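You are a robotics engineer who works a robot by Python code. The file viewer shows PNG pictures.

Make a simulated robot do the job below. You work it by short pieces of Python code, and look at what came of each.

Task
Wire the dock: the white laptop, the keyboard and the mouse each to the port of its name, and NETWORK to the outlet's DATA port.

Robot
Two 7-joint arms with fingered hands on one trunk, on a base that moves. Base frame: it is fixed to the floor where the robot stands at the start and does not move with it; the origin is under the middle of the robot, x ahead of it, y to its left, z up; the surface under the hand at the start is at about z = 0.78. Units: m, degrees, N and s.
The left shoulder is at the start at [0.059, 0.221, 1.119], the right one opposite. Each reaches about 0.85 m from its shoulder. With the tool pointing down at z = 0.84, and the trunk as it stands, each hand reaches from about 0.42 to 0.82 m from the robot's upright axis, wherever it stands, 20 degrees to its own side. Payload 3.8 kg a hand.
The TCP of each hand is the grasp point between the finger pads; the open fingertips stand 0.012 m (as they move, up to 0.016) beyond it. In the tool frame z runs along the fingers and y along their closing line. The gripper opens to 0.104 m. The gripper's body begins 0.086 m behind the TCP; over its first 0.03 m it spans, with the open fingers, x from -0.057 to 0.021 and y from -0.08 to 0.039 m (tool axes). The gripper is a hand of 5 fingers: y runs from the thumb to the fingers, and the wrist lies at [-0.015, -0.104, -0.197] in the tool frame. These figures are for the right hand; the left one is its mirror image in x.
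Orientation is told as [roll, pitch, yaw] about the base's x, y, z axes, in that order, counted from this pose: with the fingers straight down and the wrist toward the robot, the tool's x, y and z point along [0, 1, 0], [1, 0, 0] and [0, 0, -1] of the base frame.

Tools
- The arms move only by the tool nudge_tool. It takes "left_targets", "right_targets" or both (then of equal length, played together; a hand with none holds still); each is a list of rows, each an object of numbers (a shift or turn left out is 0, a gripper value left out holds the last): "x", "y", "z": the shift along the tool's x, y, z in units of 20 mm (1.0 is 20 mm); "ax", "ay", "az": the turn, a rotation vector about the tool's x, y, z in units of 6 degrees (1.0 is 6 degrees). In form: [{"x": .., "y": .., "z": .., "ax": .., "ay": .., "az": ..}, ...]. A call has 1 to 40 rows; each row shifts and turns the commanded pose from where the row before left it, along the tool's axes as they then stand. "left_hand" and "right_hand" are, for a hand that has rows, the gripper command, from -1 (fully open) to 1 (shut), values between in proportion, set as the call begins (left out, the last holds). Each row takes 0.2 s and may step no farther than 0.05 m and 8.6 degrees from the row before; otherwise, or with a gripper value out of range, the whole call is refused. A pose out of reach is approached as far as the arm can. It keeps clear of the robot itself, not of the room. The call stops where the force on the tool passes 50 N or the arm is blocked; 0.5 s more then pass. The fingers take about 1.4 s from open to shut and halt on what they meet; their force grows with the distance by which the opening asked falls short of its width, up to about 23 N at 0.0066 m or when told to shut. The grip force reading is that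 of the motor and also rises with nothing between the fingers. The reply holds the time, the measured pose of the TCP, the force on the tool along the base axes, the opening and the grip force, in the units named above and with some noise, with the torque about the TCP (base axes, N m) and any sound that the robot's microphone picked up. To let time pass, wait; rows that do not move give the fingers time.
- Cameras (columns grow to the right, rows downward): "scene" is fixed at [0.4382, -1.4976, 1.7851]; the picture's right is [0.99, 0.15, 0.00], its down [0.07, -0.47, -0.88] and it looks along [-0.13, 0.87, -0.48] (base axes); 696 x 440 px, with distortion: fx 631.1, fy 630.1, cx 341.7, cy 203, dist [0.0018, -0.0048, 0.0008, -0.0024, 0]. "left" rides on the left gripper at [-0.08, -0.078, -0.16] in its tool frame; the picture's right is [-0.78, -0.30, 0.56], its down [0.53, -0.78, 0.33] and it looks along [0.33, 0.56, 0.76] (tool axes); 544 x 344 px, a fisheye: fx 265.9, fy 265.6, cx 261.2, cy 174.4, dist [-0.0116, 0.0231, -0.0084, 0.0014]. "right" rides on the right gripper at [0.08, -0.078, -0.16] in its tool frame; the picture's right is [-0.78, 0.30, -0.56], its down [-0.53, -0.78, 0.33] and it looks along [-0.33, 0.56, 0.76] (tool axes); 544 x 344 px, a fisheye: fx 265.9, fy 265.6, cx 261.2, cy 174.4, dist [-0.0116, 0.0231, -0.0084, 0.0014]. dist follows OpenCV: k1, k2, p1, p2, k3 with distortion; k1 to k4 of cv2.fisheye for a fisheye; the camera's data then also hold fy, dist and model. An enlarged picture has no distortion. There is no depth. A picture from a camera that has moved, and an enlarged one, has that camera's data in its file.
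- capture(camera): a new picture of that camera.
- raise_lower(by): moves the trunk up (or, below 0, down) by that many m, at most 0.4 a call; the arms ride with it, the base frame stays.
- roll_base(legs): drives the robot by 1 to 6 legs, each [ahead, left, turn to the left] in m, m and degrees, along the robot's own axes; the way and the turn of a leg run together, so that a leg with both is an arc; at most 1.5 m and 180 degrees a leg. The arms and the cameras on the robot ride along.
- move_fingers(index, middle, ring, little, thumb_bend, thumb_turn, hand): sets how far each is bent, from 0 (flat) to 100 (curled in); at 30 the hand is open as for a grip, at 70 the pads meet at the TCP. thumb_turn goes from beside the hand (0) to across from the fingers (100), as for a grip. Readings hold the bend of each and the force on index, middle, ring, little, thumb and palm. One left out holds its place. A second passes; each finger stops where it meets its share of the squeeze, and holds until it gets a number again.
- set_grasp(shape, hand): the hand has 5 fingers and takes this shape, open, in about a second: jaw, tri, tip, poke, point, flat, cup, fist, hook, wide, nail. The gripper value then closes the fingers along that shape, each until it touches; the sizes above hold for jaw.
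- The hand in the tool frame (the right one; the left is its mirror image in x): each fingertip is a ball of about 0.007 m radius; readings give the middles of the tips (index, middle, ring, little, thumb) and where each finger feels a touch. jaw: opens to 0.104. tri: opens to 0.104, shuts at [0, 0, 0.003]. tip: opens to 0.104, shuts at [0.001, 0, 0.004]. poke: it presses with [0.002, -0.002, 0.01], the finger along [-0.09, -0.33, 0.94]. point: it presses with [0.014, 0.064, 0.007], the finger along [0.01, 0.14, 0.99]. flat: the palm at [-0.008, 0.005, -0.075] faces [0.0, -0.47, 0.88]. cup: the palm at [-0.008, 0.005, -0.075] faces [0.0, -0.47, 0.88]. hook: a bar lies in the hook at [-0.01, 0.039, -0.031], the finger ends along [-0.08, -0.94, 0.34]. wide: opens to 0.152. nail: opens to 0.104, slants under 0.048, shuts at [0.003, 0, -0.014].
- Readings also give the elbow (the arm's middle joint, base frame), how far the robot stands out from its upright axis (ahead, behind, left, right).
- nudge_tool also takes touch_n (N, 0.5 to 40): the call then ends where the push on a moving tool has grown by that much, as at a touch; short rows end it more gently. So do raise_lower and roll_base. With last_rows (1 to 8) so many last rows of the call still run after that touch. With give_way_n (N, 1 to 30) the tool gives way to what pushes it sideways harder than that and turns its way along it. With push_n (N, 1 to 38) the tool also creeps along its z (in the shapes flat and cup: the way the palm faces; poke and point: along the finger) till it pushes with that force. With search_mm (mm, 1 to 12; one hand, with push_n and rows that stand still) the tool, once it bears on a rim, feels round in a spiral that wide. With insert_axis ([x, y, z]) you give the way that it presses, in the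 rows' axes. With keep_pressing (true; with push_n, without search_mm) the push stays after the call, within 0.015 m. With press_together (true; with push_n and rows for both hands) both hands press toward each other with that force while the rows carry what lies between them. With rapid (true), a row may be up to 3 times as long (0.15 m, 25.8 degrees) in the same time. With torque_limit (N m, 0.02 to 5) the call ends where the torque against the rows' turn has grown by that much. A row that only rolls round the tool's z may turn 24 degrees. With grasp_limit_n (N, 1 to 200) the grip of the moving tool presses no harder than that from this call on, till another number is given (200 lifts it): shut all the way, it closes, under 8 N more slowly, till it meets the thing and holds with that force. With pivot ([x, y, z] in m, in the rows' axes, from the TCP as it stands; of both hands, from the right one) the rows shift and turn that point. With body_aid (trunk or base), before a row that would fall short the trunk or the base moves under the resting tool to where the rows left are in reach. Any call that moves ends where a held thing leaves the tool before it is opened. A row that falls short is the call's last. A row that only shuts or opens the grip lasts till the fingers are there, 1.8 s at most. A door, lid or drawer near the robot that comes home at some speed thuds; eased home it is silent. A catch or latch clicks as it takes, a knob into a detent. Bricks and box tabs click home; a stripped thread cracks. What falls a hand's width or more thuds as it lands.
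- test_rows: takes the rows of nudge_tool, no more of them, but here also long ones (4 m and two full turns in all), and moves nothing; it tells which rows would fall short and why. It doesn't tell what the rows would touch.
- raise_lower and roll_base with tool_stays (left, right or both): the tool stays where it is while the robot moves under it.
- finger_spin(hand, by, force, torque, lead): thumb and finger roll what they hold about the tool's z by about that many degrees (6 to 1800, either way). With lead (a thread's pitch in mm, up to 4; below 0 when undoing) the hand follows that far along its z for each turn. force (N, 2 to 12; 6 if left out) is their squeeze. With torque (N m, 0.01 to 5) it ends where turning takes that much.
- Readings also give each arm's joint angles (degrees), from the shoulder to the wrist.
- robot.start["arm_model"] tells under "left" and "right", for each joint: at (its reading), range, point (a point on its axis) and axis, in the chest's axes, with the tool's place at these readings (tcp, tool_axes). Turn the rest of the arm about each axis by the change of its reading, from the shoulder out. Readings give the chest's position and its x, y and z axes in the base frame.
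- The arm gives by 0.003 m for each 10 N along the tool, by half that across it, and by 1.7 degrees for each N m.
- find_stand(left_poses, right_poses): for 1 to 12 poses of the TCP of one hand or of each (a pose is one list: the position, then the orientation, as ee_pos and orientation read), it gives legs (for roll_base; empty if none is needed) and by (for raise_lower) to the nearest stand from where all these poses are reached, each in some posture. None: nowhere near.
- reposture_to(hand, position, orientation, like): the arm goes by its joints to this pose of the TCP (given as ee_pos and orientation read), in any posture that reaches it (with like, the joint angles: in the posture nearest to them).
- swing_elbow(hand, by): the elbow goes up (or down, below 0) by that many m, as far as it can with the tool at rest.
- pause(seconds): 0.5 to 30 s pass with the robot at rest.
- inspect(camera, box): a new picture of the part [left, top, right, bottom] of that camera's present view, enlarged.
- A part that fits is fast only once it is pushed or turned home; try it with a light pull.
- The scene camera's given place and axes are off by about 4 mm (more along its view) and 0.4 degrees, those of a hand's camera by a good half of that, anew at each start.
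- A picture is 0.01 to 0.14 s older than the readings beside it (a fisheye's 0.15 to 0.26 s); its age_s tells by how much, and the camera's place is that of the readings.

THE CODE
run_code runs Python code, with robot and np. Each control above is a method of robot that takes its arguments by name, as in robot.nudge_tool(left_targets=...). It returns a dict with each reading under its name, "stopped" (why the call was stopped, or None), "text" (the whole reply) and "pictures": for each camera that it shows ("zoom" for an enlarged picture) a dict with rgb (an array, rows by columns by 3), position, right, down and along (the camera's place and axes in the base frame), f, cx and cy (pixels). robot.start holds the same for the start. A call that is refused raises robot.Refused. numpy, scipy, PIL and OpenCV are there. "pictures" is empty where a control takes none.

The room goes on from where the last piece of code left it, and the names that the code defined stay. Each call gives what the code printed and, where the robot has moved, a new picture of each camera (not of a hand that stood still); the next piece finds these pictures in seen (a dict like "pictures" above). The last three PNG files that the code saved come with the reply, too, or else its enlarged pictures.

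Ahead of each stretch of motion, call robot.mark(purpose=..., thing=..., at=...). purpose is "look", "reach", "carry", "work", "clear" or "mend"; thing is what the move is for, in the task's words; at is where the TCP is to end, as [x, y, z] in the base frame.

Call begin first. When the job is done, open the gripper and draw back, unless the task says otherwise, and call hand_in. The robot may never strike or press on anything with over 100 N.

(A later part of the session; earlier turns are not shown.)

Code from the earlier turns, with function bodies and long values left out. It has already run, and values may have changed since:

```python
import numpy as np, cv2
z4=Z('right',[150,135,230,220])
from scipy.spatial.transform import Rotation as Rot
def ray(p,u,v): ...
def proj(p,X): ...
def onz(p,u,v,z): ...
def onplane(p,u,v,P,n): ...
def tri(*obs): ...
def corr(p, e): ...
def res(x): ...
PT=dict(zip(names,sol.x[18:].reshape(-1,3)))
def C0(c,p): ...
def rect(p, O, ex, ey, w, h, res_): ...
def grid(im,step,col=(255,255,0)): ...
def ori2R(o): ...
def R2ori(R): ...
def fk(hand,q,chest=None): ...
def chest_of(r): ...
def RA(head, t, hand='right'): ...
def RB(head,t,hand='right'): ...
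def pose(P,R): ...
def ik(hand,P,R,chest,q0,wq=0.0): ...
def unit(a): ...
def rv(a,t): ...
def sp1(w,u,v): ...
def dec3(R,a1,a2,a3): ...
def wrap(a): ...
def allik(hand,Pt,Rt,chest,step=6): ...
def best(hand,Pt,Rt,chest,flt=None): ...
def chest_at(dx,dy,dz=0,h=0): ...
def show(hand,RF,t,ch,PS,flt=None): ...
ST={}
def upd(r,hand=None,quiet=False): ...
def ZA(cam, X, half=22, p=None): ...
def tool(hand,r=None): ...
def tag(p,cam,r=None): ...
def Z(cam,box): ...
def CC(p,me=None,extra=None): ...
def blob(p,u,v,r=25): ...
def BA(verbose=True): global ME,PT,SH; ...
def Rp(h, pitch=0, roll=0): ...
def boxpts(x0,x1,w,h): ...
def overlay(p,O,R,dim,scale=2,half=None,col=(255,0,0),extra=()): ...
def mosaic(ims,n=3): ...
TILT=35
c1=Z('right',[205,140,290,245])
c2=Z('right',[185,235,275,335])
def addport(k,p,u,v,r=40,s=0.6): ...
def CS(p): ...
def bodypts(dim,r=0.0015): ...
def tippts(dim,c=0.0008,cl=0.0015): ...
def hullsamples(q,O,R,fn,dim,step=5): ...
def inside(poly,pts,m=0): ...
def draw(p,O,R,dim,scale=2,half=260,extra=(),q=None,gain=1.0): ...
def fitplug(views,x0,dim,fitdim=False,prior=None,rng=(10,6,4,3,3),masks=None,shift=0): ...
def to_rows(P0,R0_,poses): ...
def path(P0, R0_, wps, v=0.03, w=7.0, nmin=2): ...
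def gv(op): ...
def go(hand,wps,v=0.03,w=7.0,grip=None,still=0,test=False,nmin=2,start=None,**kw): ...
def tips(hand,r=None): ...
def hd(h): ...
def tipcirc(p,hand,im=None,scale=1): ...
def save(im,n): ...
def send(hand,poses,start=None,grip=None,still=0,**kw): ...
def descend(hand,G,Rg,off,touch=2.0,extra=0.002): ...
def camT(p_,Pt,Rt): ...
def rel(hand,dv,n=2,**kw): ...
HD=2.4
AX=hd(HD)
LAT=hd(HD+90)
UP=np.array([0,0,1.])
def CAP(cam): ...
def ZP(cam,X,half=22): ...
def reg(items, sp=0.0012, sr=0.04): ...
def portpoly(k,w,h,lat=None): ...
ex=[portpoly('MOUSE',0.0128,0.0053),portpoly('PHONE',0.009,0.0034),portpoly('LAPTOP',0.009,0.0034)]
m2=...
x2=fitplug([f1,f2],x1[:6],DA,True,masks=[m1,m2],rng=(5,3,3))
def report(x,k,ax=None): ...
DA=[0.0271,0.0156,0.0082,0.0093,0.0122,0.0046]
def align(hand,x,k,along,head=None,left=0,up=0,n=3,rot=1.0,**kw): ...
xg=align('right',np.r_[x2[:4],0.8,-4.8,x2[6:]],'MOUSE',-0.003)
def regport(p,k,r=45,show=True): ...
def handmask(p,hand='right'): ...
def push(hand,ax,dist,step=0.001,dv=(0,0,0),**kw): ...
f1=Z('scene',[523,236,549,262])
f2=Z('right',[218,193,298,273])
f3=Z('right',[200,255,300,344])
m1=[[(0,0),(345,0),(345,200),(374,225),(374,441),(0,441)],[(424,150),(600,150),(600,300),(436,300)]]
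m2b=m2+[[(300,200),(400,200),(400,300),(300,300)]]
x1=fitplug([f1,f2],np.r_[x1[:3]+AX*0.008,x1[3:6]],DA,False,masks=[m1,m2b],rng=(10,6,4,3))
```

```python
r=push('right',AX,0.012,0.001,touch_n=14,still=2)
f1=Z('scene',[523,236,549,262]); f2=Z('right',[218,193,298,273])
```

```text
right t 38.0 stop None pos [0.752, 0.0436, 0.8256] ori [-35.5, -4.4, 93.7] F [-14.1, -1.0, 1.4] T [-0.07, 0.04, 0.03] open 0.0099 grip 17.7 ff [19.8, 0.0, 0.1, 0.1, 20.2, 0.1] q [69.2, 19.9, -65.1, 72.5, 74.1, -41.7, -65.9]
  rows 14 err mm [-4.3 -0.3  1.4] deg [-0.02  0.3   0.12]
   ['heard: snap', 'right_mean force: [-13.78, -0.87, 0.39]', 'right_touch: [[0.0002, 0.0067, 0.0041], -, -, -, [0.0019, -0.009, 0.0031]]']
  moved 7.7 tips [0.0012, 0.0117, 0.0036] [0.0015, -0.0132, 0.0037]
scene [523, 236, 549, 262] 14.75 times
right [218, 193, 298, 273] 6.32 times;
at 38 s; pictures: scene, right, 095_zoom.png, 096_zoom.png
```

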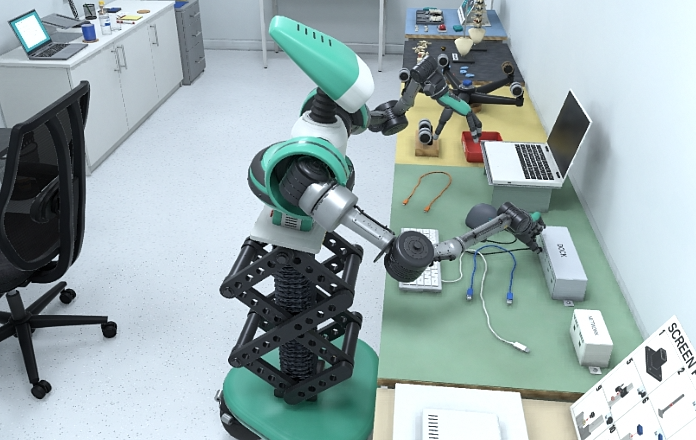

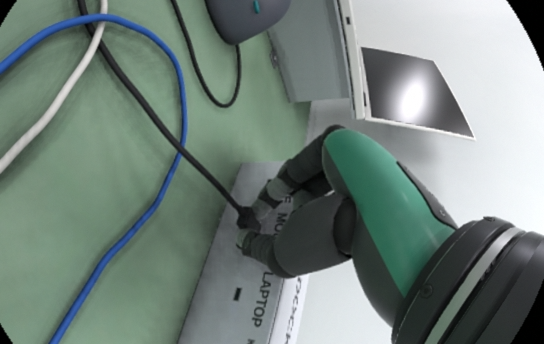

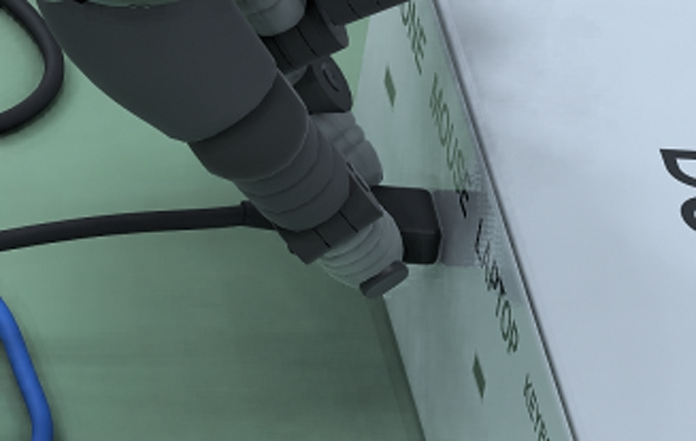

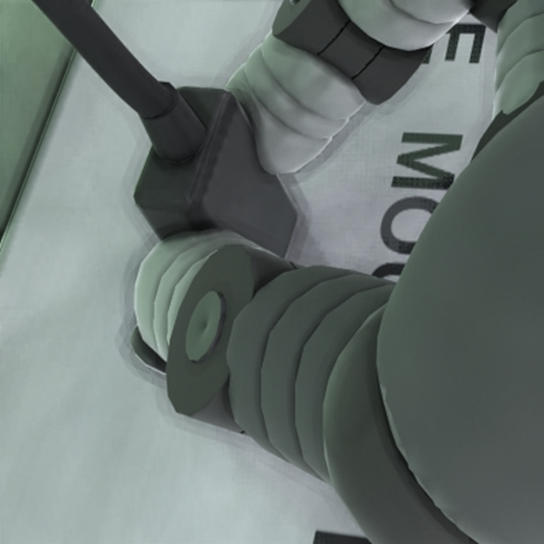

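```python
r=push('right',-AX,0.0068,0.002,still=3)
f1=Z('scene',[523,236,549,262])
```

```text
right t 39.8 stop None pos [0.7498, 0.0415, 0.8247] ori [-35.8, -4.4, 93.5] F [-4.1, -0.5, -0.2] T [0.0, 0.02, -0.02] open 0.0102 grip 18.3 ff [18.7, 0.1, 0.0, 0.0, 18.6, 0.0] q [68.8, 20.7, -65.2, 74.0, 73.0, -41.4, -64.6]
  rows 7 err mm [ 4.6 -1.8 -0.9] deg [ 0.02 -0.3  -0.22]
   ['right_mean force: [-2.92, -0.32, -0.3]', 'right_touch: [[0.0007, 0.0082, 0.0039], -, -, -, [-0.0002, -0.0082, 0.0028]]']
  moved 2.3 tips [0.001, 0.0116, 0.0044] [0.0007, -0.0128, 0.002]
scene [523, 236, 549, 262] 14.75 times
at 40 s; pictures: scene, 099_zoom.png
```

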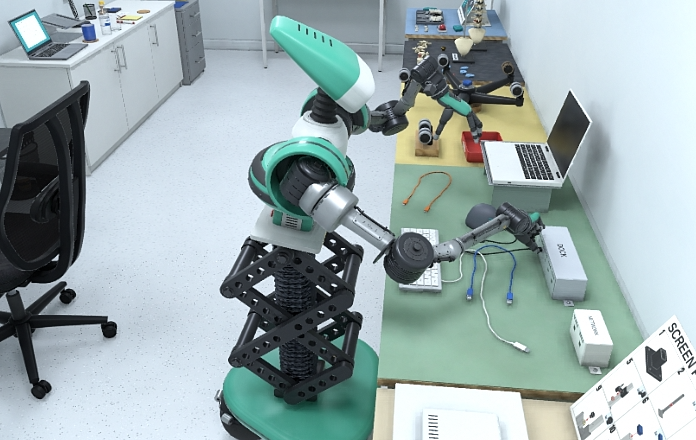

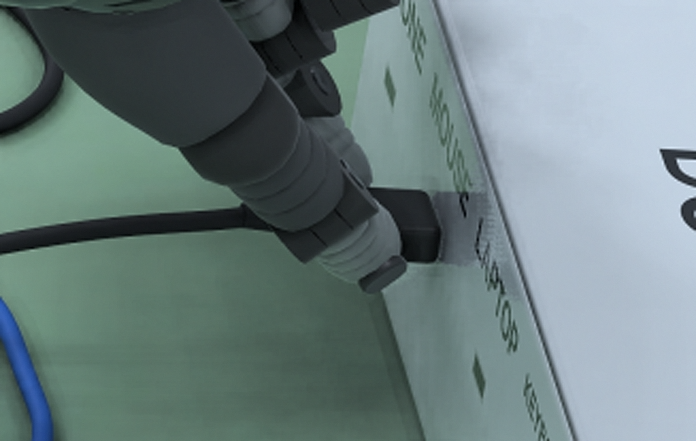

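```python
r=push('right',-AX,0.0036,0.002,still=3)
f1=Z('scene',[523,236,549,262]); g1=Z('scene',[430,225,560,365])
```

```text
right t 41.3 stop None pos [0.7485, 0.0416, 0.8233] ori [-35.9, -4.5, 93.4] F [2.7, 0.0, -0.4] T [0.01, 0.01, 0.01] open 0.0087 grip 16.2 ff [14.4, 0.0, 0.0, 0.0, 14.2, 0.1] q [68.6, 21.1, -65.2, 74.9, 72.5, -41.3, -64.1]
  rows 5 err mm [ 2.3  0.3 -1.4] deg [ 0.11 -0.09 -0.11]
   ['right_mean force: [2.02, 0.38, -0.74]', 'right_touch: [[0.0001, 0.0086, 0.0041], -, -, -, [0.0006, -0.008, 0.0037]]']
  moved 1.3 tips [0.0004, 0.0119, 0.0058] [-0.0008, -0.0133, 0.0027]
scene [523, 236, 549, 262] 14.75 times
scene [430, 225, 560, 365] 3.14 times;
at 41 s; pictures: scene, 102_zoom.png, 103_zoom.png
```

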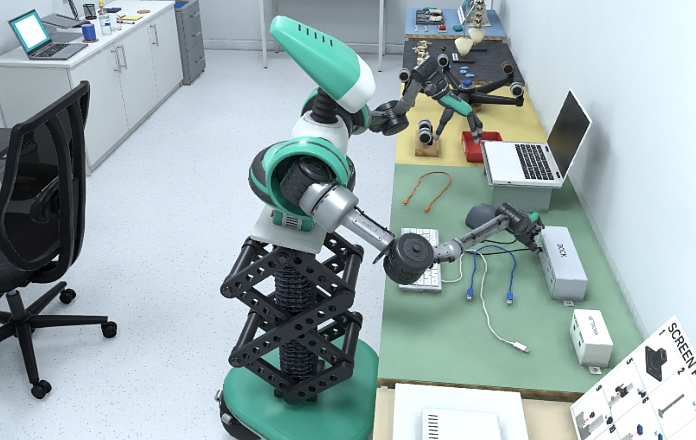

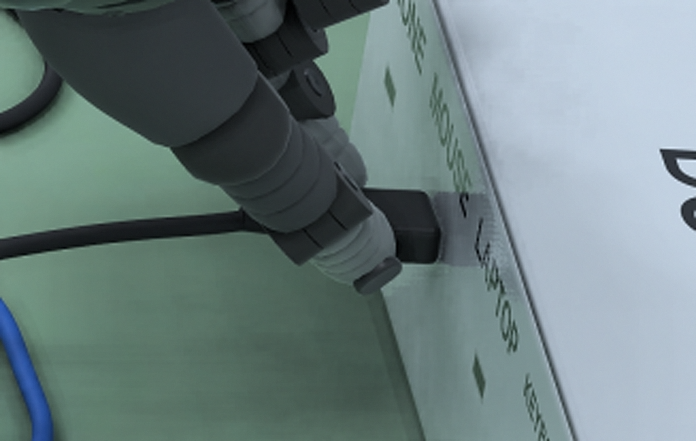

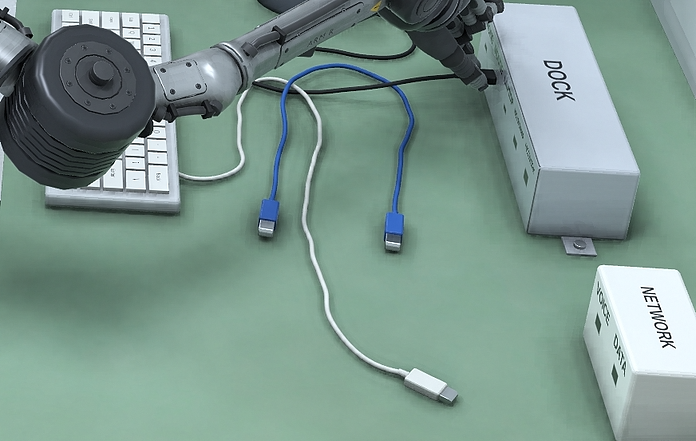

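```python
g2=Z('scene',[500,287,524,309]); g3=Z('scene',[458,284,482,306])
DR=[0.027,0.0145,0.012,0.0115,0.0117,0.008]
xb1=fitplug([z4,g2],[0.6665,-0.162,0.785,-96,0,0],DR,True,shift=2,rng=(20,12,8,4,3))
xb2=fitplug([z4,g3],[0.5655,-0.158,0.785,-95,0,0],DR,True,shift=2,rng=(20,12,8,4,3))
save(mosaic([draw(p_,x[:3],Rp(*x[3:6]),x[6:],2,200) for x,ps in ((xb1,(z4,g2)),(xb2,(z4,g3))) for p_ in ps],4),'ov.png')
Pt,Rt=tool('right'); Rg=RA(xb1[3],TILT); G=xb1[:3]-0.017*hd(xb1[3]); G[2]=0.7885
OFF=np.array([0,-0.0008,0.0035]); T=G-Rg@OFF
wps=[(Pt+[-0.018,0,0.03],Rt),(np.array([0.69,-0.04,0.875]),RA(-40,TILT)),(T+[0,0.004,0.045],RA(-88,TILT)),(T+[0,0,0.018],Rg)]
go('right',wps,test=True);
```

```text
scene [500, 287, 524, 309] 14.75 times
scene [458, 284, 482, 306] 14.75 times
fit [ 0.6671 -0.1616  0.7843] [-96.8  -0.5   0.1] [27.5 14.  11.8 11.4 11.2  8.5] med px 0.18 n 169 shift [[-0.4, 1.0], [0.5, -0.1]]
fit [ 0.5663 -0.1582  0.7841] [-96.5  -1.5  -4. ] [27.5 14.2 11.  11.4 11.4  8. ] med px 0.24 n 180 shift [[-0.4, 1.3], [0.7, -0.0]]
18 every row is in reach
right fingertips at the last pose, as now bent (base frame): [[0.68, -0.146, 0.807], [0.67, -0.115, 0.864], [0.667, -0.125, 0.879], [0.665, -0.132, 0.89], [0.656, -0.143, 0.809]]
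at 41 s; pictures: scene, v008_ov.png
```

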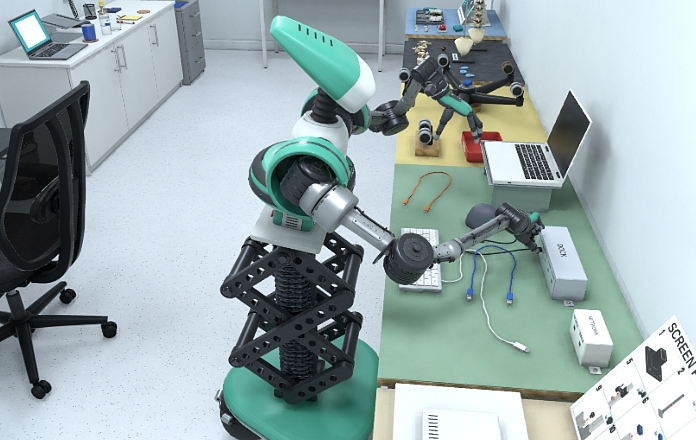

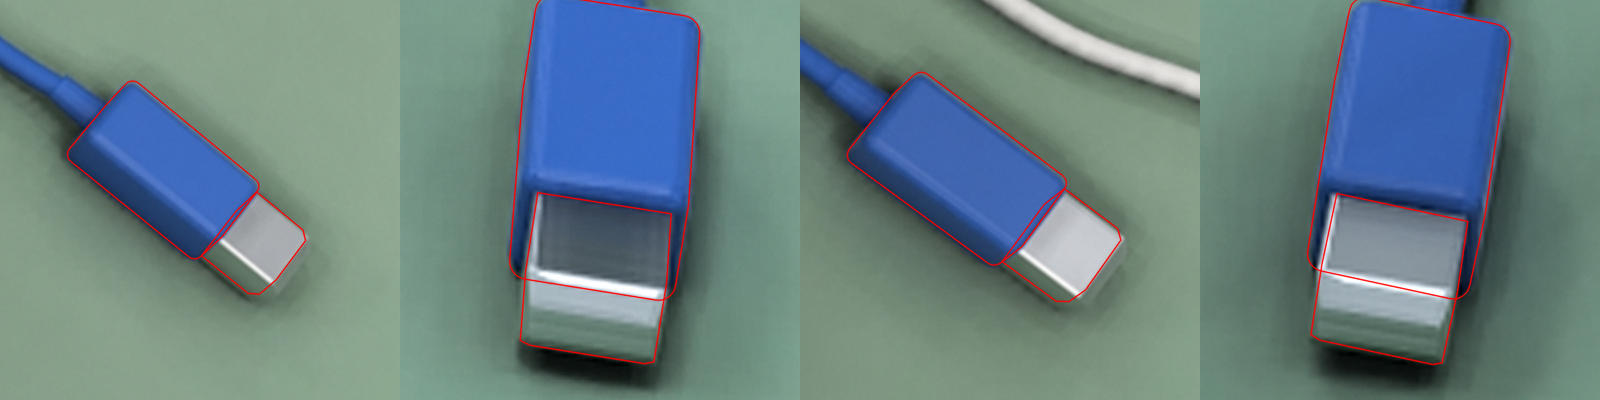

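```python
DR=[0.0275,0.0141,0.0115,0.0114,0.0114,0.0082]
def release(hand,thing,ax,back=0.018,up=0.03,op=0.024):
    Pt,Rt=tool(hand); T=Pt-ax*back+UP*up; robot.mark(purpose='clear',thing=thing,at=T.tolist())
    _,poses=path(Pt+ax*0.001,Rt,[(T,Rt)],v=0.015)
    return send(hand,[(Pt+ax*0.001,Rt)]*2+poses,grip=gv(op))
r=release('right','mouse plug',AX)
robot.mark(purpose='reach',thing='network cable plug',at=T.tolist())
r=go('right',wps[1:],v=0.03,w=7,still=1); print(tips('right'))
d1=Z('right',[205,180,285,270]); d2=Z('scene',[490,275,530,312]); d4=Z('scene',[523,236,549,262])
save(mosaic([tipcirc(p_,'right',draw(p_,xb1[:3],Rp(*xb1[3:6]),DR,1,None)) for p_ in (d1,d2)]),'ov.png'); save(d4['rgb'],'m.png')
```

```text
right t 43.9 stop None pos [0.7285, 0.0419, 0.854] ori [-35.9, -4.5, 93.4] F [-1.0, -0.7, 0.2] T [-0.01, 0.05, 0.01] open 0.0253 grip 0.1 ff [0.0, 0.0, 0.1, 0.0, 0.0, 0.1] q [69.5, 24.5, -64.7, 82.9, 69.4, -44.3, -57.2]
  rows 7 err mm [-2.   1.1  0.7] deg [ 0.  0. -0.]
right t 47.7 stop None pos [0.6711, -0.1435, 0.8085] ori [-34.9, 0.2, -7.0] F [1.3, 1.2, 0.3] T [-0.01, -0.03, 0.0] open 0.0253 grip 0.1 ff [0.1, 0.0, 0.1, 0.0, 0.0, 0.0] q [59.9, 19.7, -62.7, 89.8, 2.4, -104.9, 41.7]
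  rows 18 err mm [ 0.9 -0.7 -0.9] deg [ 0.12  0.19 -0.16]
   ["right joints allow a turn about the tool's z of: [70.0, -130.0]"]
(array([[-0.0003,  0.0201,  0.0046],
       [-0.0003, -0.0195,  0.003 ]]), array([[ 0.6907, -0.1488,  0.8048],
       [ 0.6515, -0.1431,  0.8063]]))
right [205, 180, 285, 270] 5.65 times;
scene [490, 275, 530, 312] 11.87 times
scene [523, 236, 549, 262] 14.75 times
at 48 s; pictures: scene, right, v009_ov.png, v010_m.png
```

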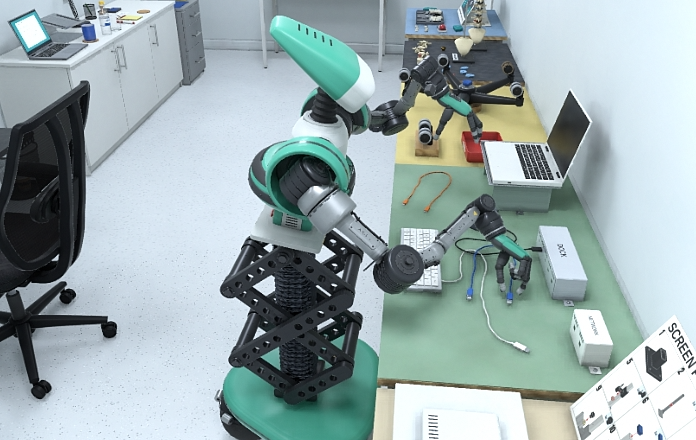

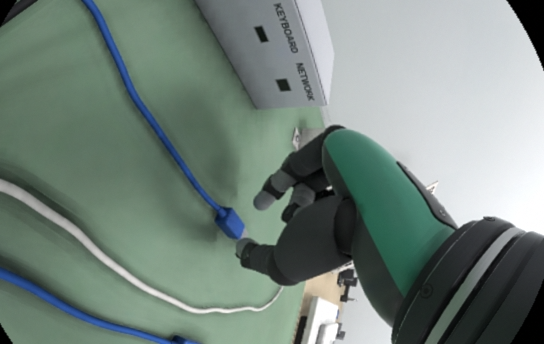

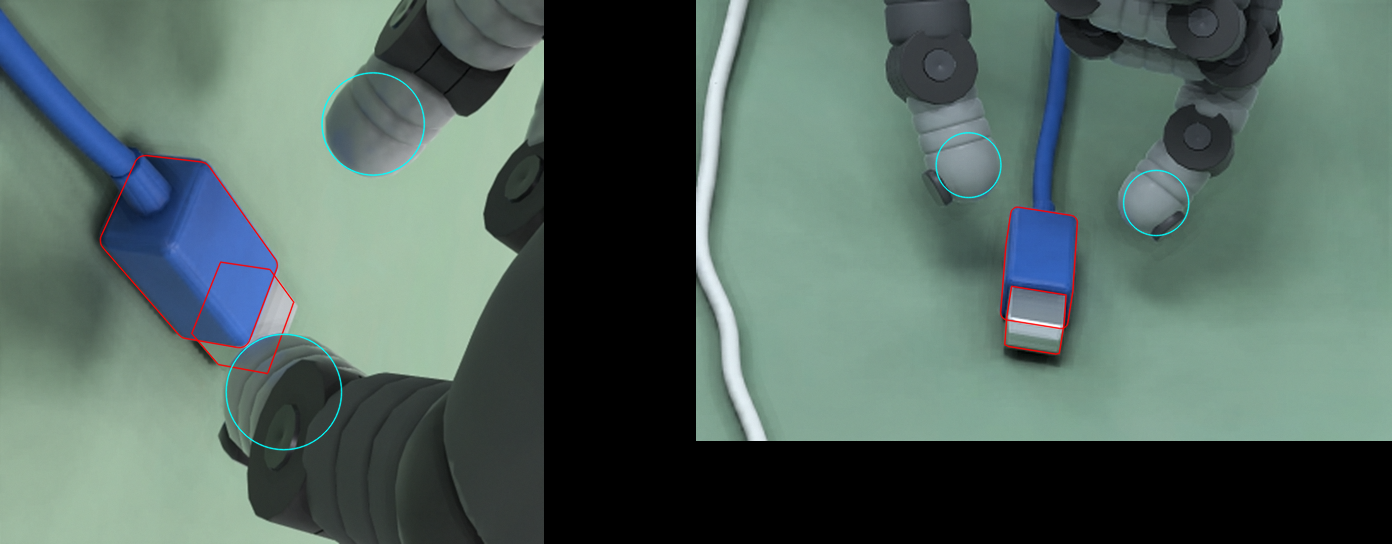

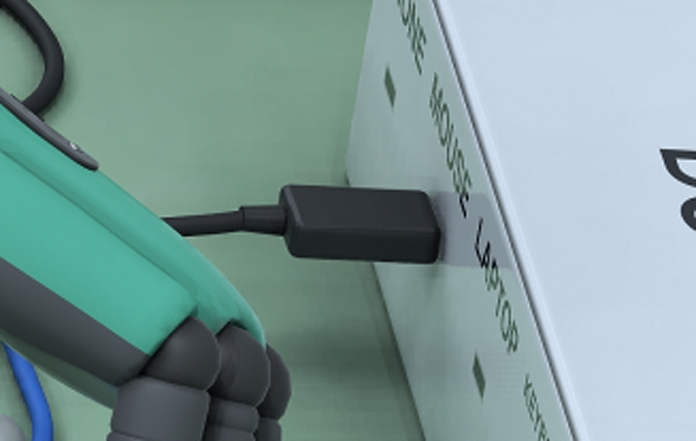

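```python
def down(hand,dxy,dz,touch=2.5,extra=0.003):
    Pt,Rt=tool(hand); T=Pt+[dxy[0],dxy[1],-dz]
    _,poses=path(Pt,Rt,[(T+[0,0,0.002],Rt)],v=0.005,w=2); z=0.002
    while z>-extra+1e-6: z-=0.0007; poses.append((T+[0,0,z],Rt))
    return send(hand,poses,touch_n=touch)
r=down('right',[-0.0014,0.001],0.0185,extra=0.001); print(tips('right'))
r=send('right',[],grip=1.0,still=3,grasp_limit_n=18); print(tips('right'))
d1=Z('right',[218,193,298,273]); d2=Z('scene',[497,283,527,310])
```

```text
right t 50.6 stop stopped in row 11 (right hand): the force on the tool changed by as much as was asked; the commanded pose now lies on the row's line, as far along as the tool got pos [0.6698, -0.143, 0.7912] ori [-34.9, 0.2, -6.9] F [-1.0, -1.0, 2.0] T [-0.01, 0.02, 0.0] open 0.0245 grip 0.2 ff [1.1, 0.0, 0.0, 0.1, 0.5, 0.0] q [58.5, 19.4, -63.4, 88.3, 1.3, -103.0, 42.7]
  rows 11 err mm [ 0.1 -0.5  2.7] deg [-0.  -0.   0.1]
   ["stopped in row 11 (right hand): the force on the tool changed by as much as was asked; the commanded pose now lies on the row's line, as far along as the tool got", 'right_touch: [[0.0017, 0.0213, 0.0116], -, -, -, [0.003, -0.0231, 0.0117]]']
(array([[ 0.0001,  0.0192,  0.0038],
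       [-0.0003, -0.0195,  0.003 ]]), array([[ 0.6886, -0.1474,  0.788 ],
       [ 0.6502, -0.1426,  0.789 ]]))
right t 51.7 stop None pos [0.6708, -0.1416, 0.7925] ori [-34.9, -0.2, -6.8] F [1.5, -1.0, 5.6] T [-0.05, -0.09, -0.01] open 0.007 grip 18.2 ff [14.4, 0.0, 0.0, 0.1, 9.3, 0.0] q [58.5, 19.5, -63.4, 88.6, 1.2, -103.1, 42.8]
   ['right_mean force: [0.85, -0.27, 3.17]', 'right_touch: [[0.0032, 0.0095, 0.0084], -, -, -, [0.0016, -0.0071, 0.003]]']
(array([[ 0.0005,  0.0108,  0.0058],
       [-0.0001, -0.0127,  0.004 ]]), array([[ 0.6812, -0.1458,  0.7875],
       [ 0.6579, -0.1425,  0.7892]]))
right [218, 193, 298, 273] 6.32 times;
scene [497, 283, 527, 310] 14.75 times
at 52 s; pictures: scene, right, 117_zoom.png, 118_zoom.png
```

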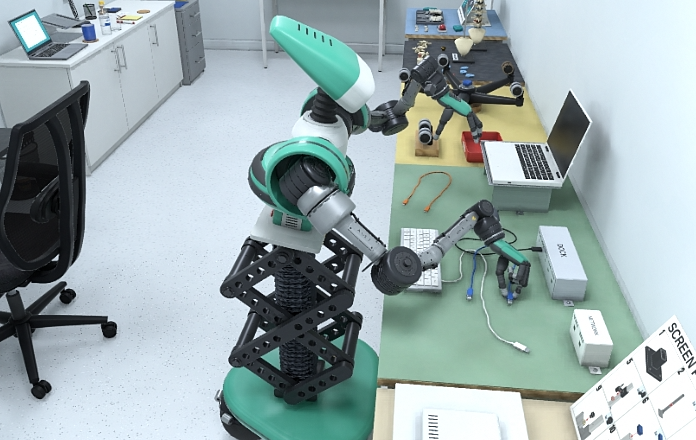

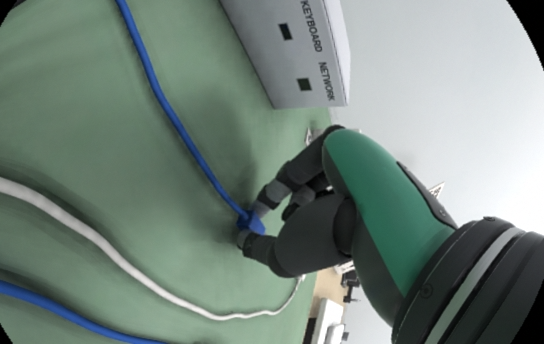

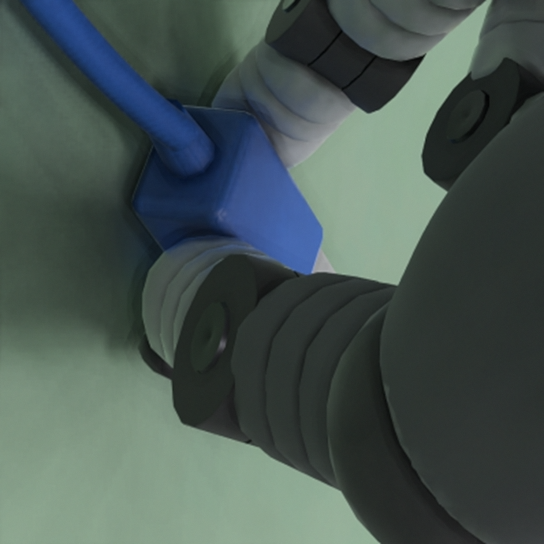

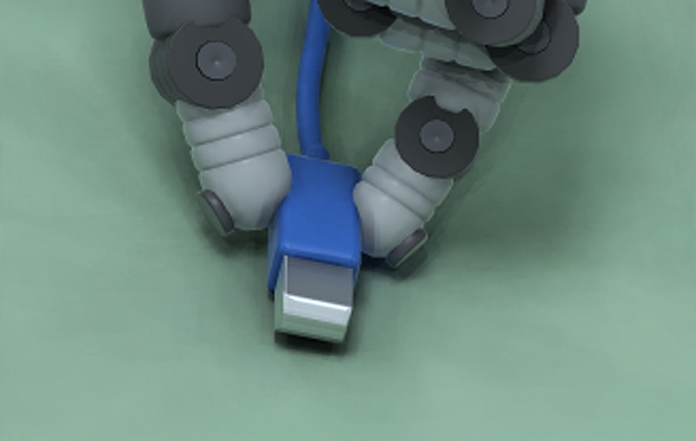

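```python
def Rins(head,t,roll,hand='right'): return rv(hd(head),np.radians(roll))@RA(head,t,hand)
Pt,Rt=tool('right'); Ri=Rins(HD,35,4.5)
T=PT['NET']-AX*(0.017+0.0114+0.013)+UP*0.002-Ri@[0,-0.001,0.004]
robot.mark(purpose='carry',thing='network cable plug',at=T.tolist())
wps=[(Pt+[0.001,0,0.02],RA(-94,35)),(np.array([0.69,-0.135,0.826]),RA(-50,35)),(T+[-0.014,-0.004,0.002],Rins(-10,35,3.5)),(T,Ri)]
r=go('right',wps,v=0.015,w=7,still=2); print(tips('right'))
f1=ZP('scene',PT['NET']-0.015*AX,13); f2=Z('right',[218,193,298,273]); f3=Z('right',[230,60,340,200])
```

```text
right t 55.9 stop None pos [0.7306, -0.108, 0.8209] ori [-34.7, -4.6, 92.1] F [-0.1, 0.1, -0.3] T [0.0, -0.01, -0.01] open 0.008 grip 8.3 ff [9.0, 0.1, 0.0, 0.1, 9.0, 0.1] q [67.8, 44.7, -67.2, 86.3, 92.9, -39.3, -77.7]
  rows 20 err mm [ 0.5 -0.9 -1.3] deg [ 0.09  0.3  -0.28]
   ["right joints allow a turn about the tool's z of: [20.0, -160.0]", 'right_touch: [[0.0011, 0.0062, 0.004], -, -, -, [0.0001, -0.008, 0.0028]]']
(array([[ 0.0005,  0.0108,  0.0058],
       [ 0.0013, -0.0126,  0.0026]]), array([[ 0.7331, -0.0967,  0.8167],
       [ 0.7315, -0.1203,  0.817 ]]))
scene [532, 267, 558, 293] 14.75 times
right [218, 193, 298, 273] 6.32 times;
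right [230, 60, 340, 200] 3.55 times;
at 56 s; pictures: scene, right, 122_zoom.png, 123_zoom.png, 124_zoom.png
```

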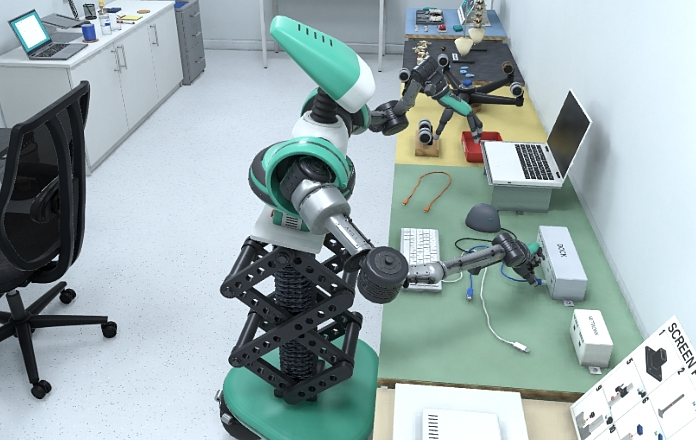

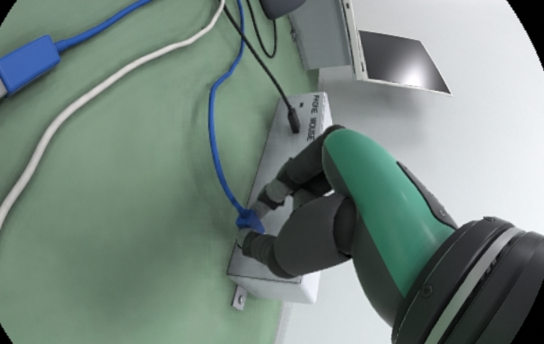

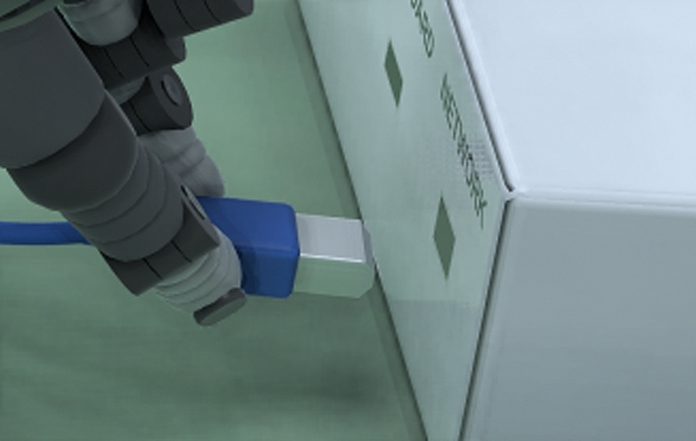

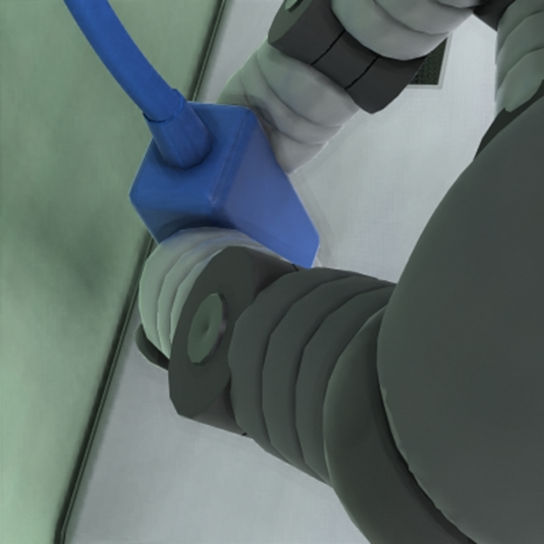

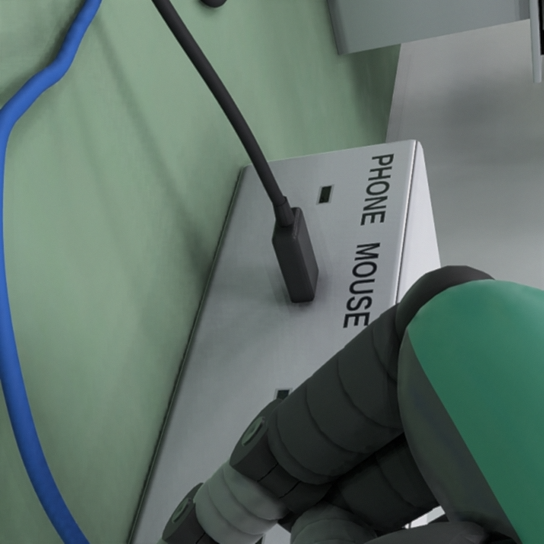

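```python
f4=Z('right',[212,250,275,315])
ims=[grid(rect(CS(p_),PT[k],-LAT,UP,0.02,0.016,0.00005),40) for p_,k in ((c1,'MOUSE'),(c1,'LAPTOP'),(c2,'KEYB'),(c2,'NET'))]
save(mosaic(ims,4),'ports.png')
print(proj(CC(f4),[PT['dBFR'],PT['dscrewR']]),proj(CC(f3),PT['PHONE']),proj(CC(f2),portpoly('KEYB',0.0128,0.0053)))
save(mosaic([f4['rgb'],cv2.resize(f2['rgb'][20:156,360:496],None,fx=4,fy=4,interpolation=cv2.INTER_CUBIC)]),'f4.png')
```

```text
right [212, 250, 275, 315] 6.79 times;
[[149.9074 186.5324]
 [265.1346 384.8826]] [[322.9739 192.8174]] [[444.2202   8.2463]
 [411.1399   8.1605]
 [395.3583  78.87  ]
 [429.3108  79.544 ]]
at 56 s; pictures: v011_ports.png, v012_f4.png
```

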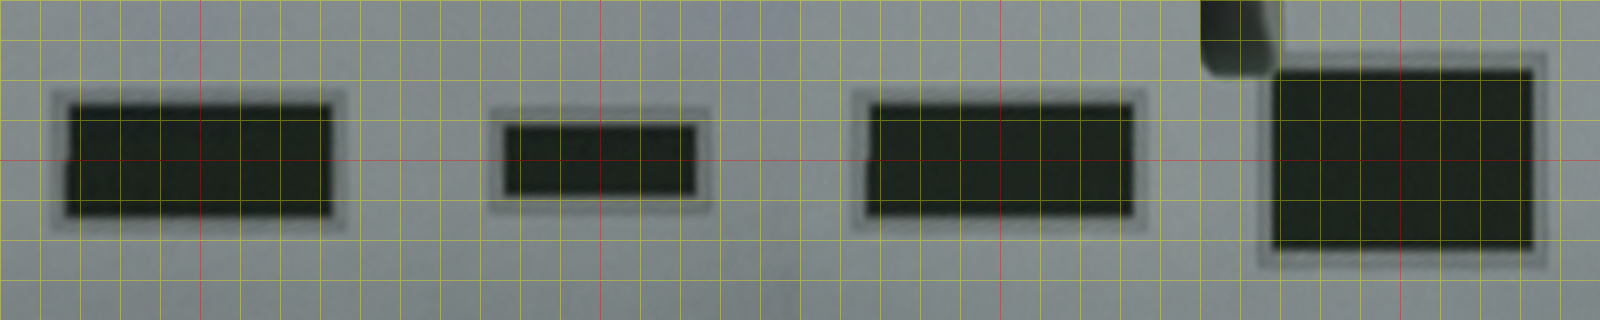

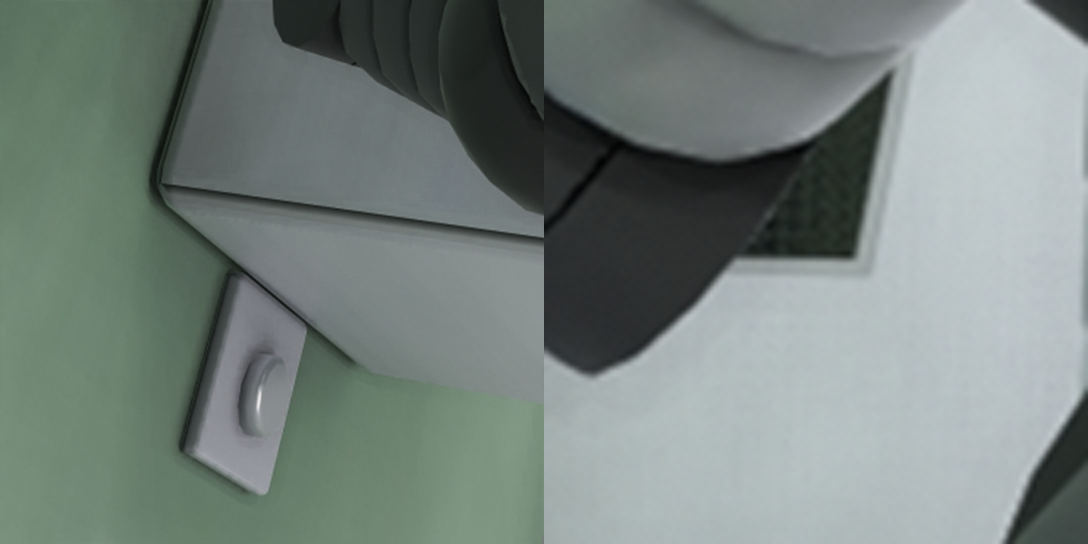

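```python
PW={'A':(0.01325,0.00565),'C':(0.00955,0.00355),'RJ':(0.013,0.009)}
reg([(f2,portpoly('KEYB',*PW['A'])[3],437.4,83.9),regport(f3,'PHONE',14)])
print(proj(CS(f4),[PT['dBFR'],PT['dscrewR']]))
ex=[portpoly('NET',*PW['RJ']),portpoly('KEYB',*PW['A'])]
m1=[[(0,0),(215,0),(215,205),(248,250),(248,441),(0,441)]]
m2=[[(235,40),(380,40),(380,175),(280,175),(235,100)],[(155,248),(200,222),(260,240),(305,264),(544,264),(544,544),(100,544)]]
O=tips('right')[1].mean(0)+0.017*AX-0.002*UP
x1=fitplug([f1,f2],np.r_[O,2.4,0,0],DR,False,masks=[m1,m2],rng=(20,12,8,5,3,3)); report(x1,'NET')
x2=fitplug([f1,f2],x1[:6],DR,True,masks=[m1,m2],rng=(5,3,3)); report(x2,'NET')
save(mosaic([draw(p_,x2[:3],Rp(*x2[3:6]),x2[6:],2,390,ex,gain=1.5) for p_ in (f1,f2)]),'ov.png')
```

```text
PHONE pred 322 192 seen 324.7 194.2
reg [-0.75 -0.02 -0.88] [ 0.02  0.01 -0.  ] [-0.6 -0.1  1.2  0.1]
[[158.5737 189.8595]
 [273.1247 387.8   ]]
fit [ 0.7487 -0.1083  0.8128] [-2.4  1.1  2.8] [27.5 14.1 11.5 11.4 11.4  8.2] med px 0.31 n 133 shift [[0.0, -0.0], [-0.0, 0.0]]
tip rel port: along -13.8 left -2.2 up -3.9 | heading -4.8 pitch 1.1 roll 2.8
fit [ 0.7487 -0.1084  0.8128] [-2.1  0.8  1.8] [27.9 14.  11.5 11.4 11.7  8.3] med px 0.28 n 133 shift [[0.0, -0.0], [-0.0, 0.0]]
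tip rel port: along -13.8 left -2.2 up -3.9 | heading -4.5 pitch 0.8 roll 1.8
at 56 s; pictures: v013_ov.png
```

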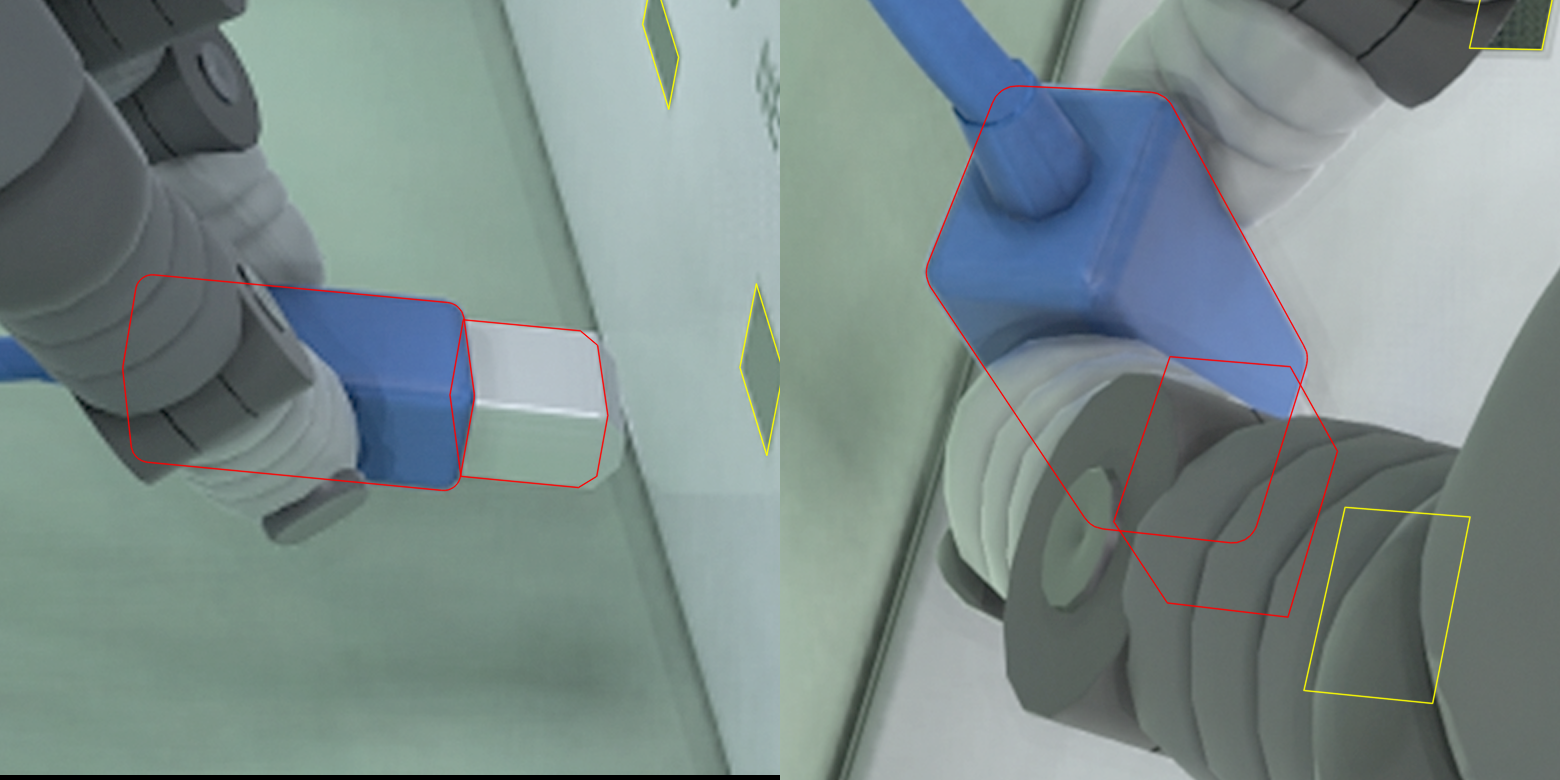

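```python
DR=[0.0279,0.0140,0.0115,0.013,0.0117,0.0082]
xg=align('right',np.r_[x2[:3],-2.2,0.9,2.2,DR],'NET',-0.003)
f1=Z('scene',[532,267,558,293]); f2=Z('right',[218,193,298,273]); f3=Z('right',[230,60,340,200]); f4=Z('right',[200,245,263,310])
print(proj(CC(f2),portpoly('KEYB',*PW['A'])),proj(CC(f4),[PT['dBFR'],PT['dscrewR']]))
save(mosaic([f4['rgb'],cv2.resize(f2['rgb'][0:136,340:476],None,fx=4,fy=4,interpolation=cv2.INTER_CUBIC)]),'f4.png'); save(f1['rgb'],'f1.png'); save(f3['rgb'],'f3.png')
```

```text
right t 57.0 stop None pos [0.7377, -0.1063, 0.8255] ori [-33.9, -2.3, 96.9] F [-0.1, 0.3, 0.6] T [0.02, 0.01, -0.05] open 0.0071 grip 7.9 ff [8.3, 0.1, 0.0, 0.1, 8.2, 0.0] q [69.7, 41.6, -66.3, 81.1, 96.6, -45.5, -85.0]
  rows 5 err mm [-2.2  1.1  0.3] deg [-0.14 -0.28  0.27]
   ['right_mean force: [0.23, 0.08, 0.03]', 'right_touch: [[0.0003, 0.0067, 0.0046], -, -, -, [0.001, -0.0077, 0.0033]]']
scene [532, 267, 558, 293] 14.75 times
right [218, 193, 298, 273] 6.32 times;
right [230, 60, 340, 200] 3.55 times;
right [200, 245, 263, 310] 6.81 times;
[[423.9293  17.2005]
 [388.8423  16.179 ]
 [366.137   86.2993]
 [402.199   88.0413]] [[164.416  210.4696]
 [277.5336 439.7841]]
at 57 s; pictures: scene, right, v014_f4.png, v015_f1.png, v016_f3.png
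```

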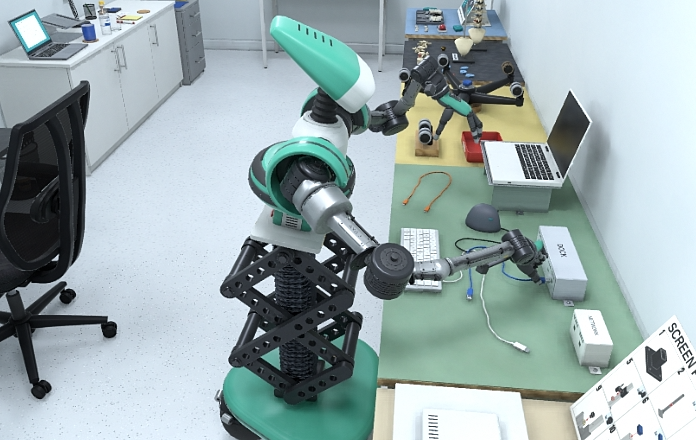

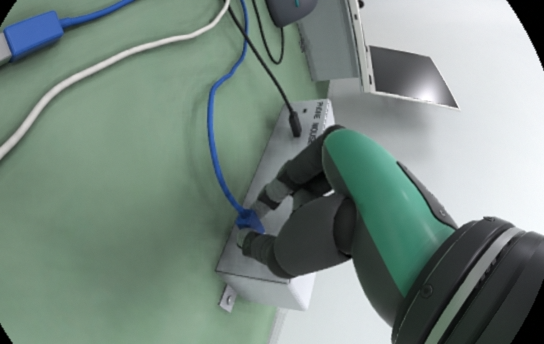

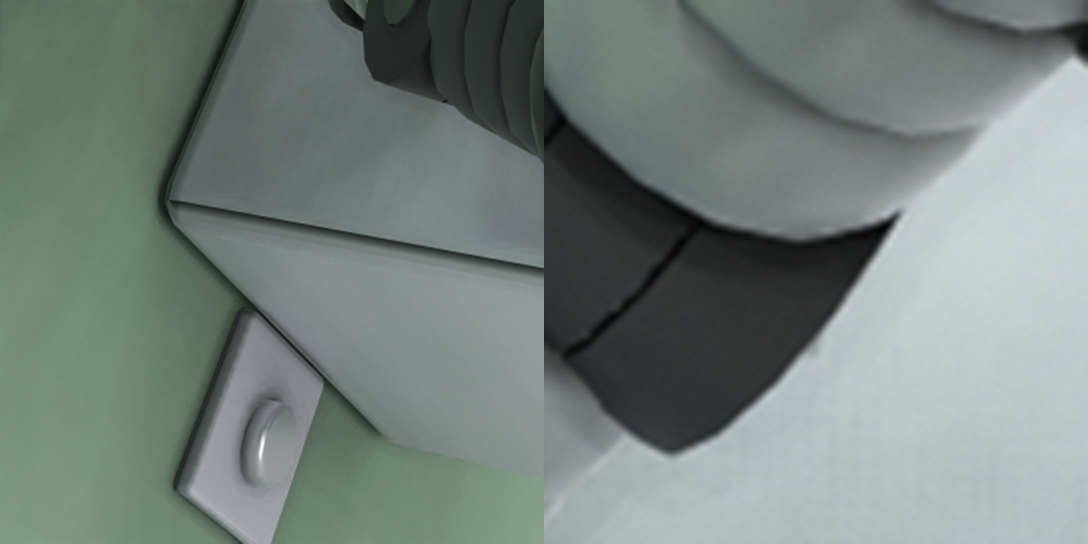

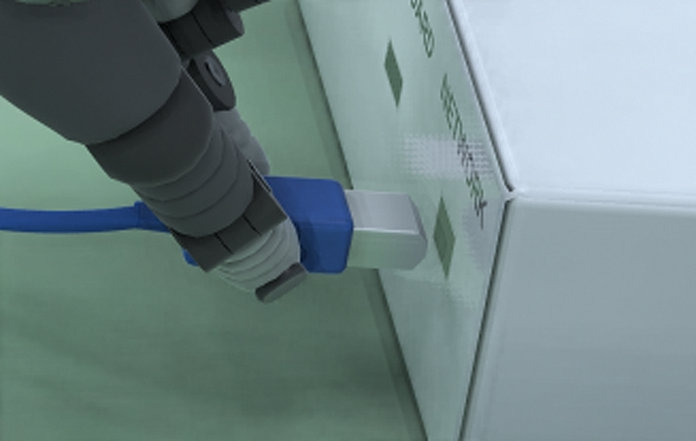

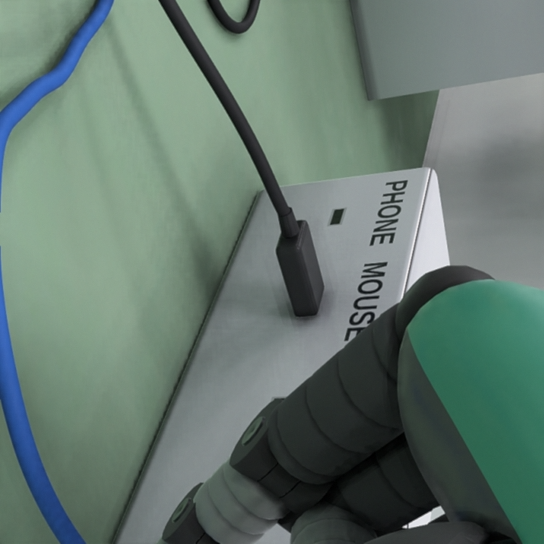

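```python
reg([(f2,portpoly('KEYB',0.01325+0.0015,0.00565+0.0015)[3],408,88.7),regport(f3,'PHONE',14),(f4,PT['dBFR'],167.6,207.9)])
m1=[[(0,0),(275,0),(275,190),(305,230),(305,441),(0,441)]]
x1=fitplug([f1,f2],xg,DR,False,masks=[m1,m2],rng=(10,6,4,3)) if len(xg)==6 else None; report(x1,'NET')
save(mosaic([draw(p_,x1[:3],Rp(*x1[3:6]),x1[6:],2,390,ex,gain=1.5) for p_ in (f1,f2)]),'ov.png')
```

```text
PHONE pred 336 218 seen 336.6 216.4
reg [ 0.44 -0.21 -0.51] [ 0.04  0.01 -0.03] [ 0.3  0.4  1.3  0.8 -0.7 -0.6]
fit [ 0.7567 -0.1065  0.8177] [ 2.7 -0.7 -0. ] [27.9 14.  11.5 13.  11.7  8.2] med px 0.27 n 136 shift [[-0.0, 0.0], [0.0, -0.0]]
tip rel port: along -4.1 left 0.3 up 0.6 | heading 0.3 pitch -0.7 roll -0.0
at 57 s; pictures: v017_ov.png
```

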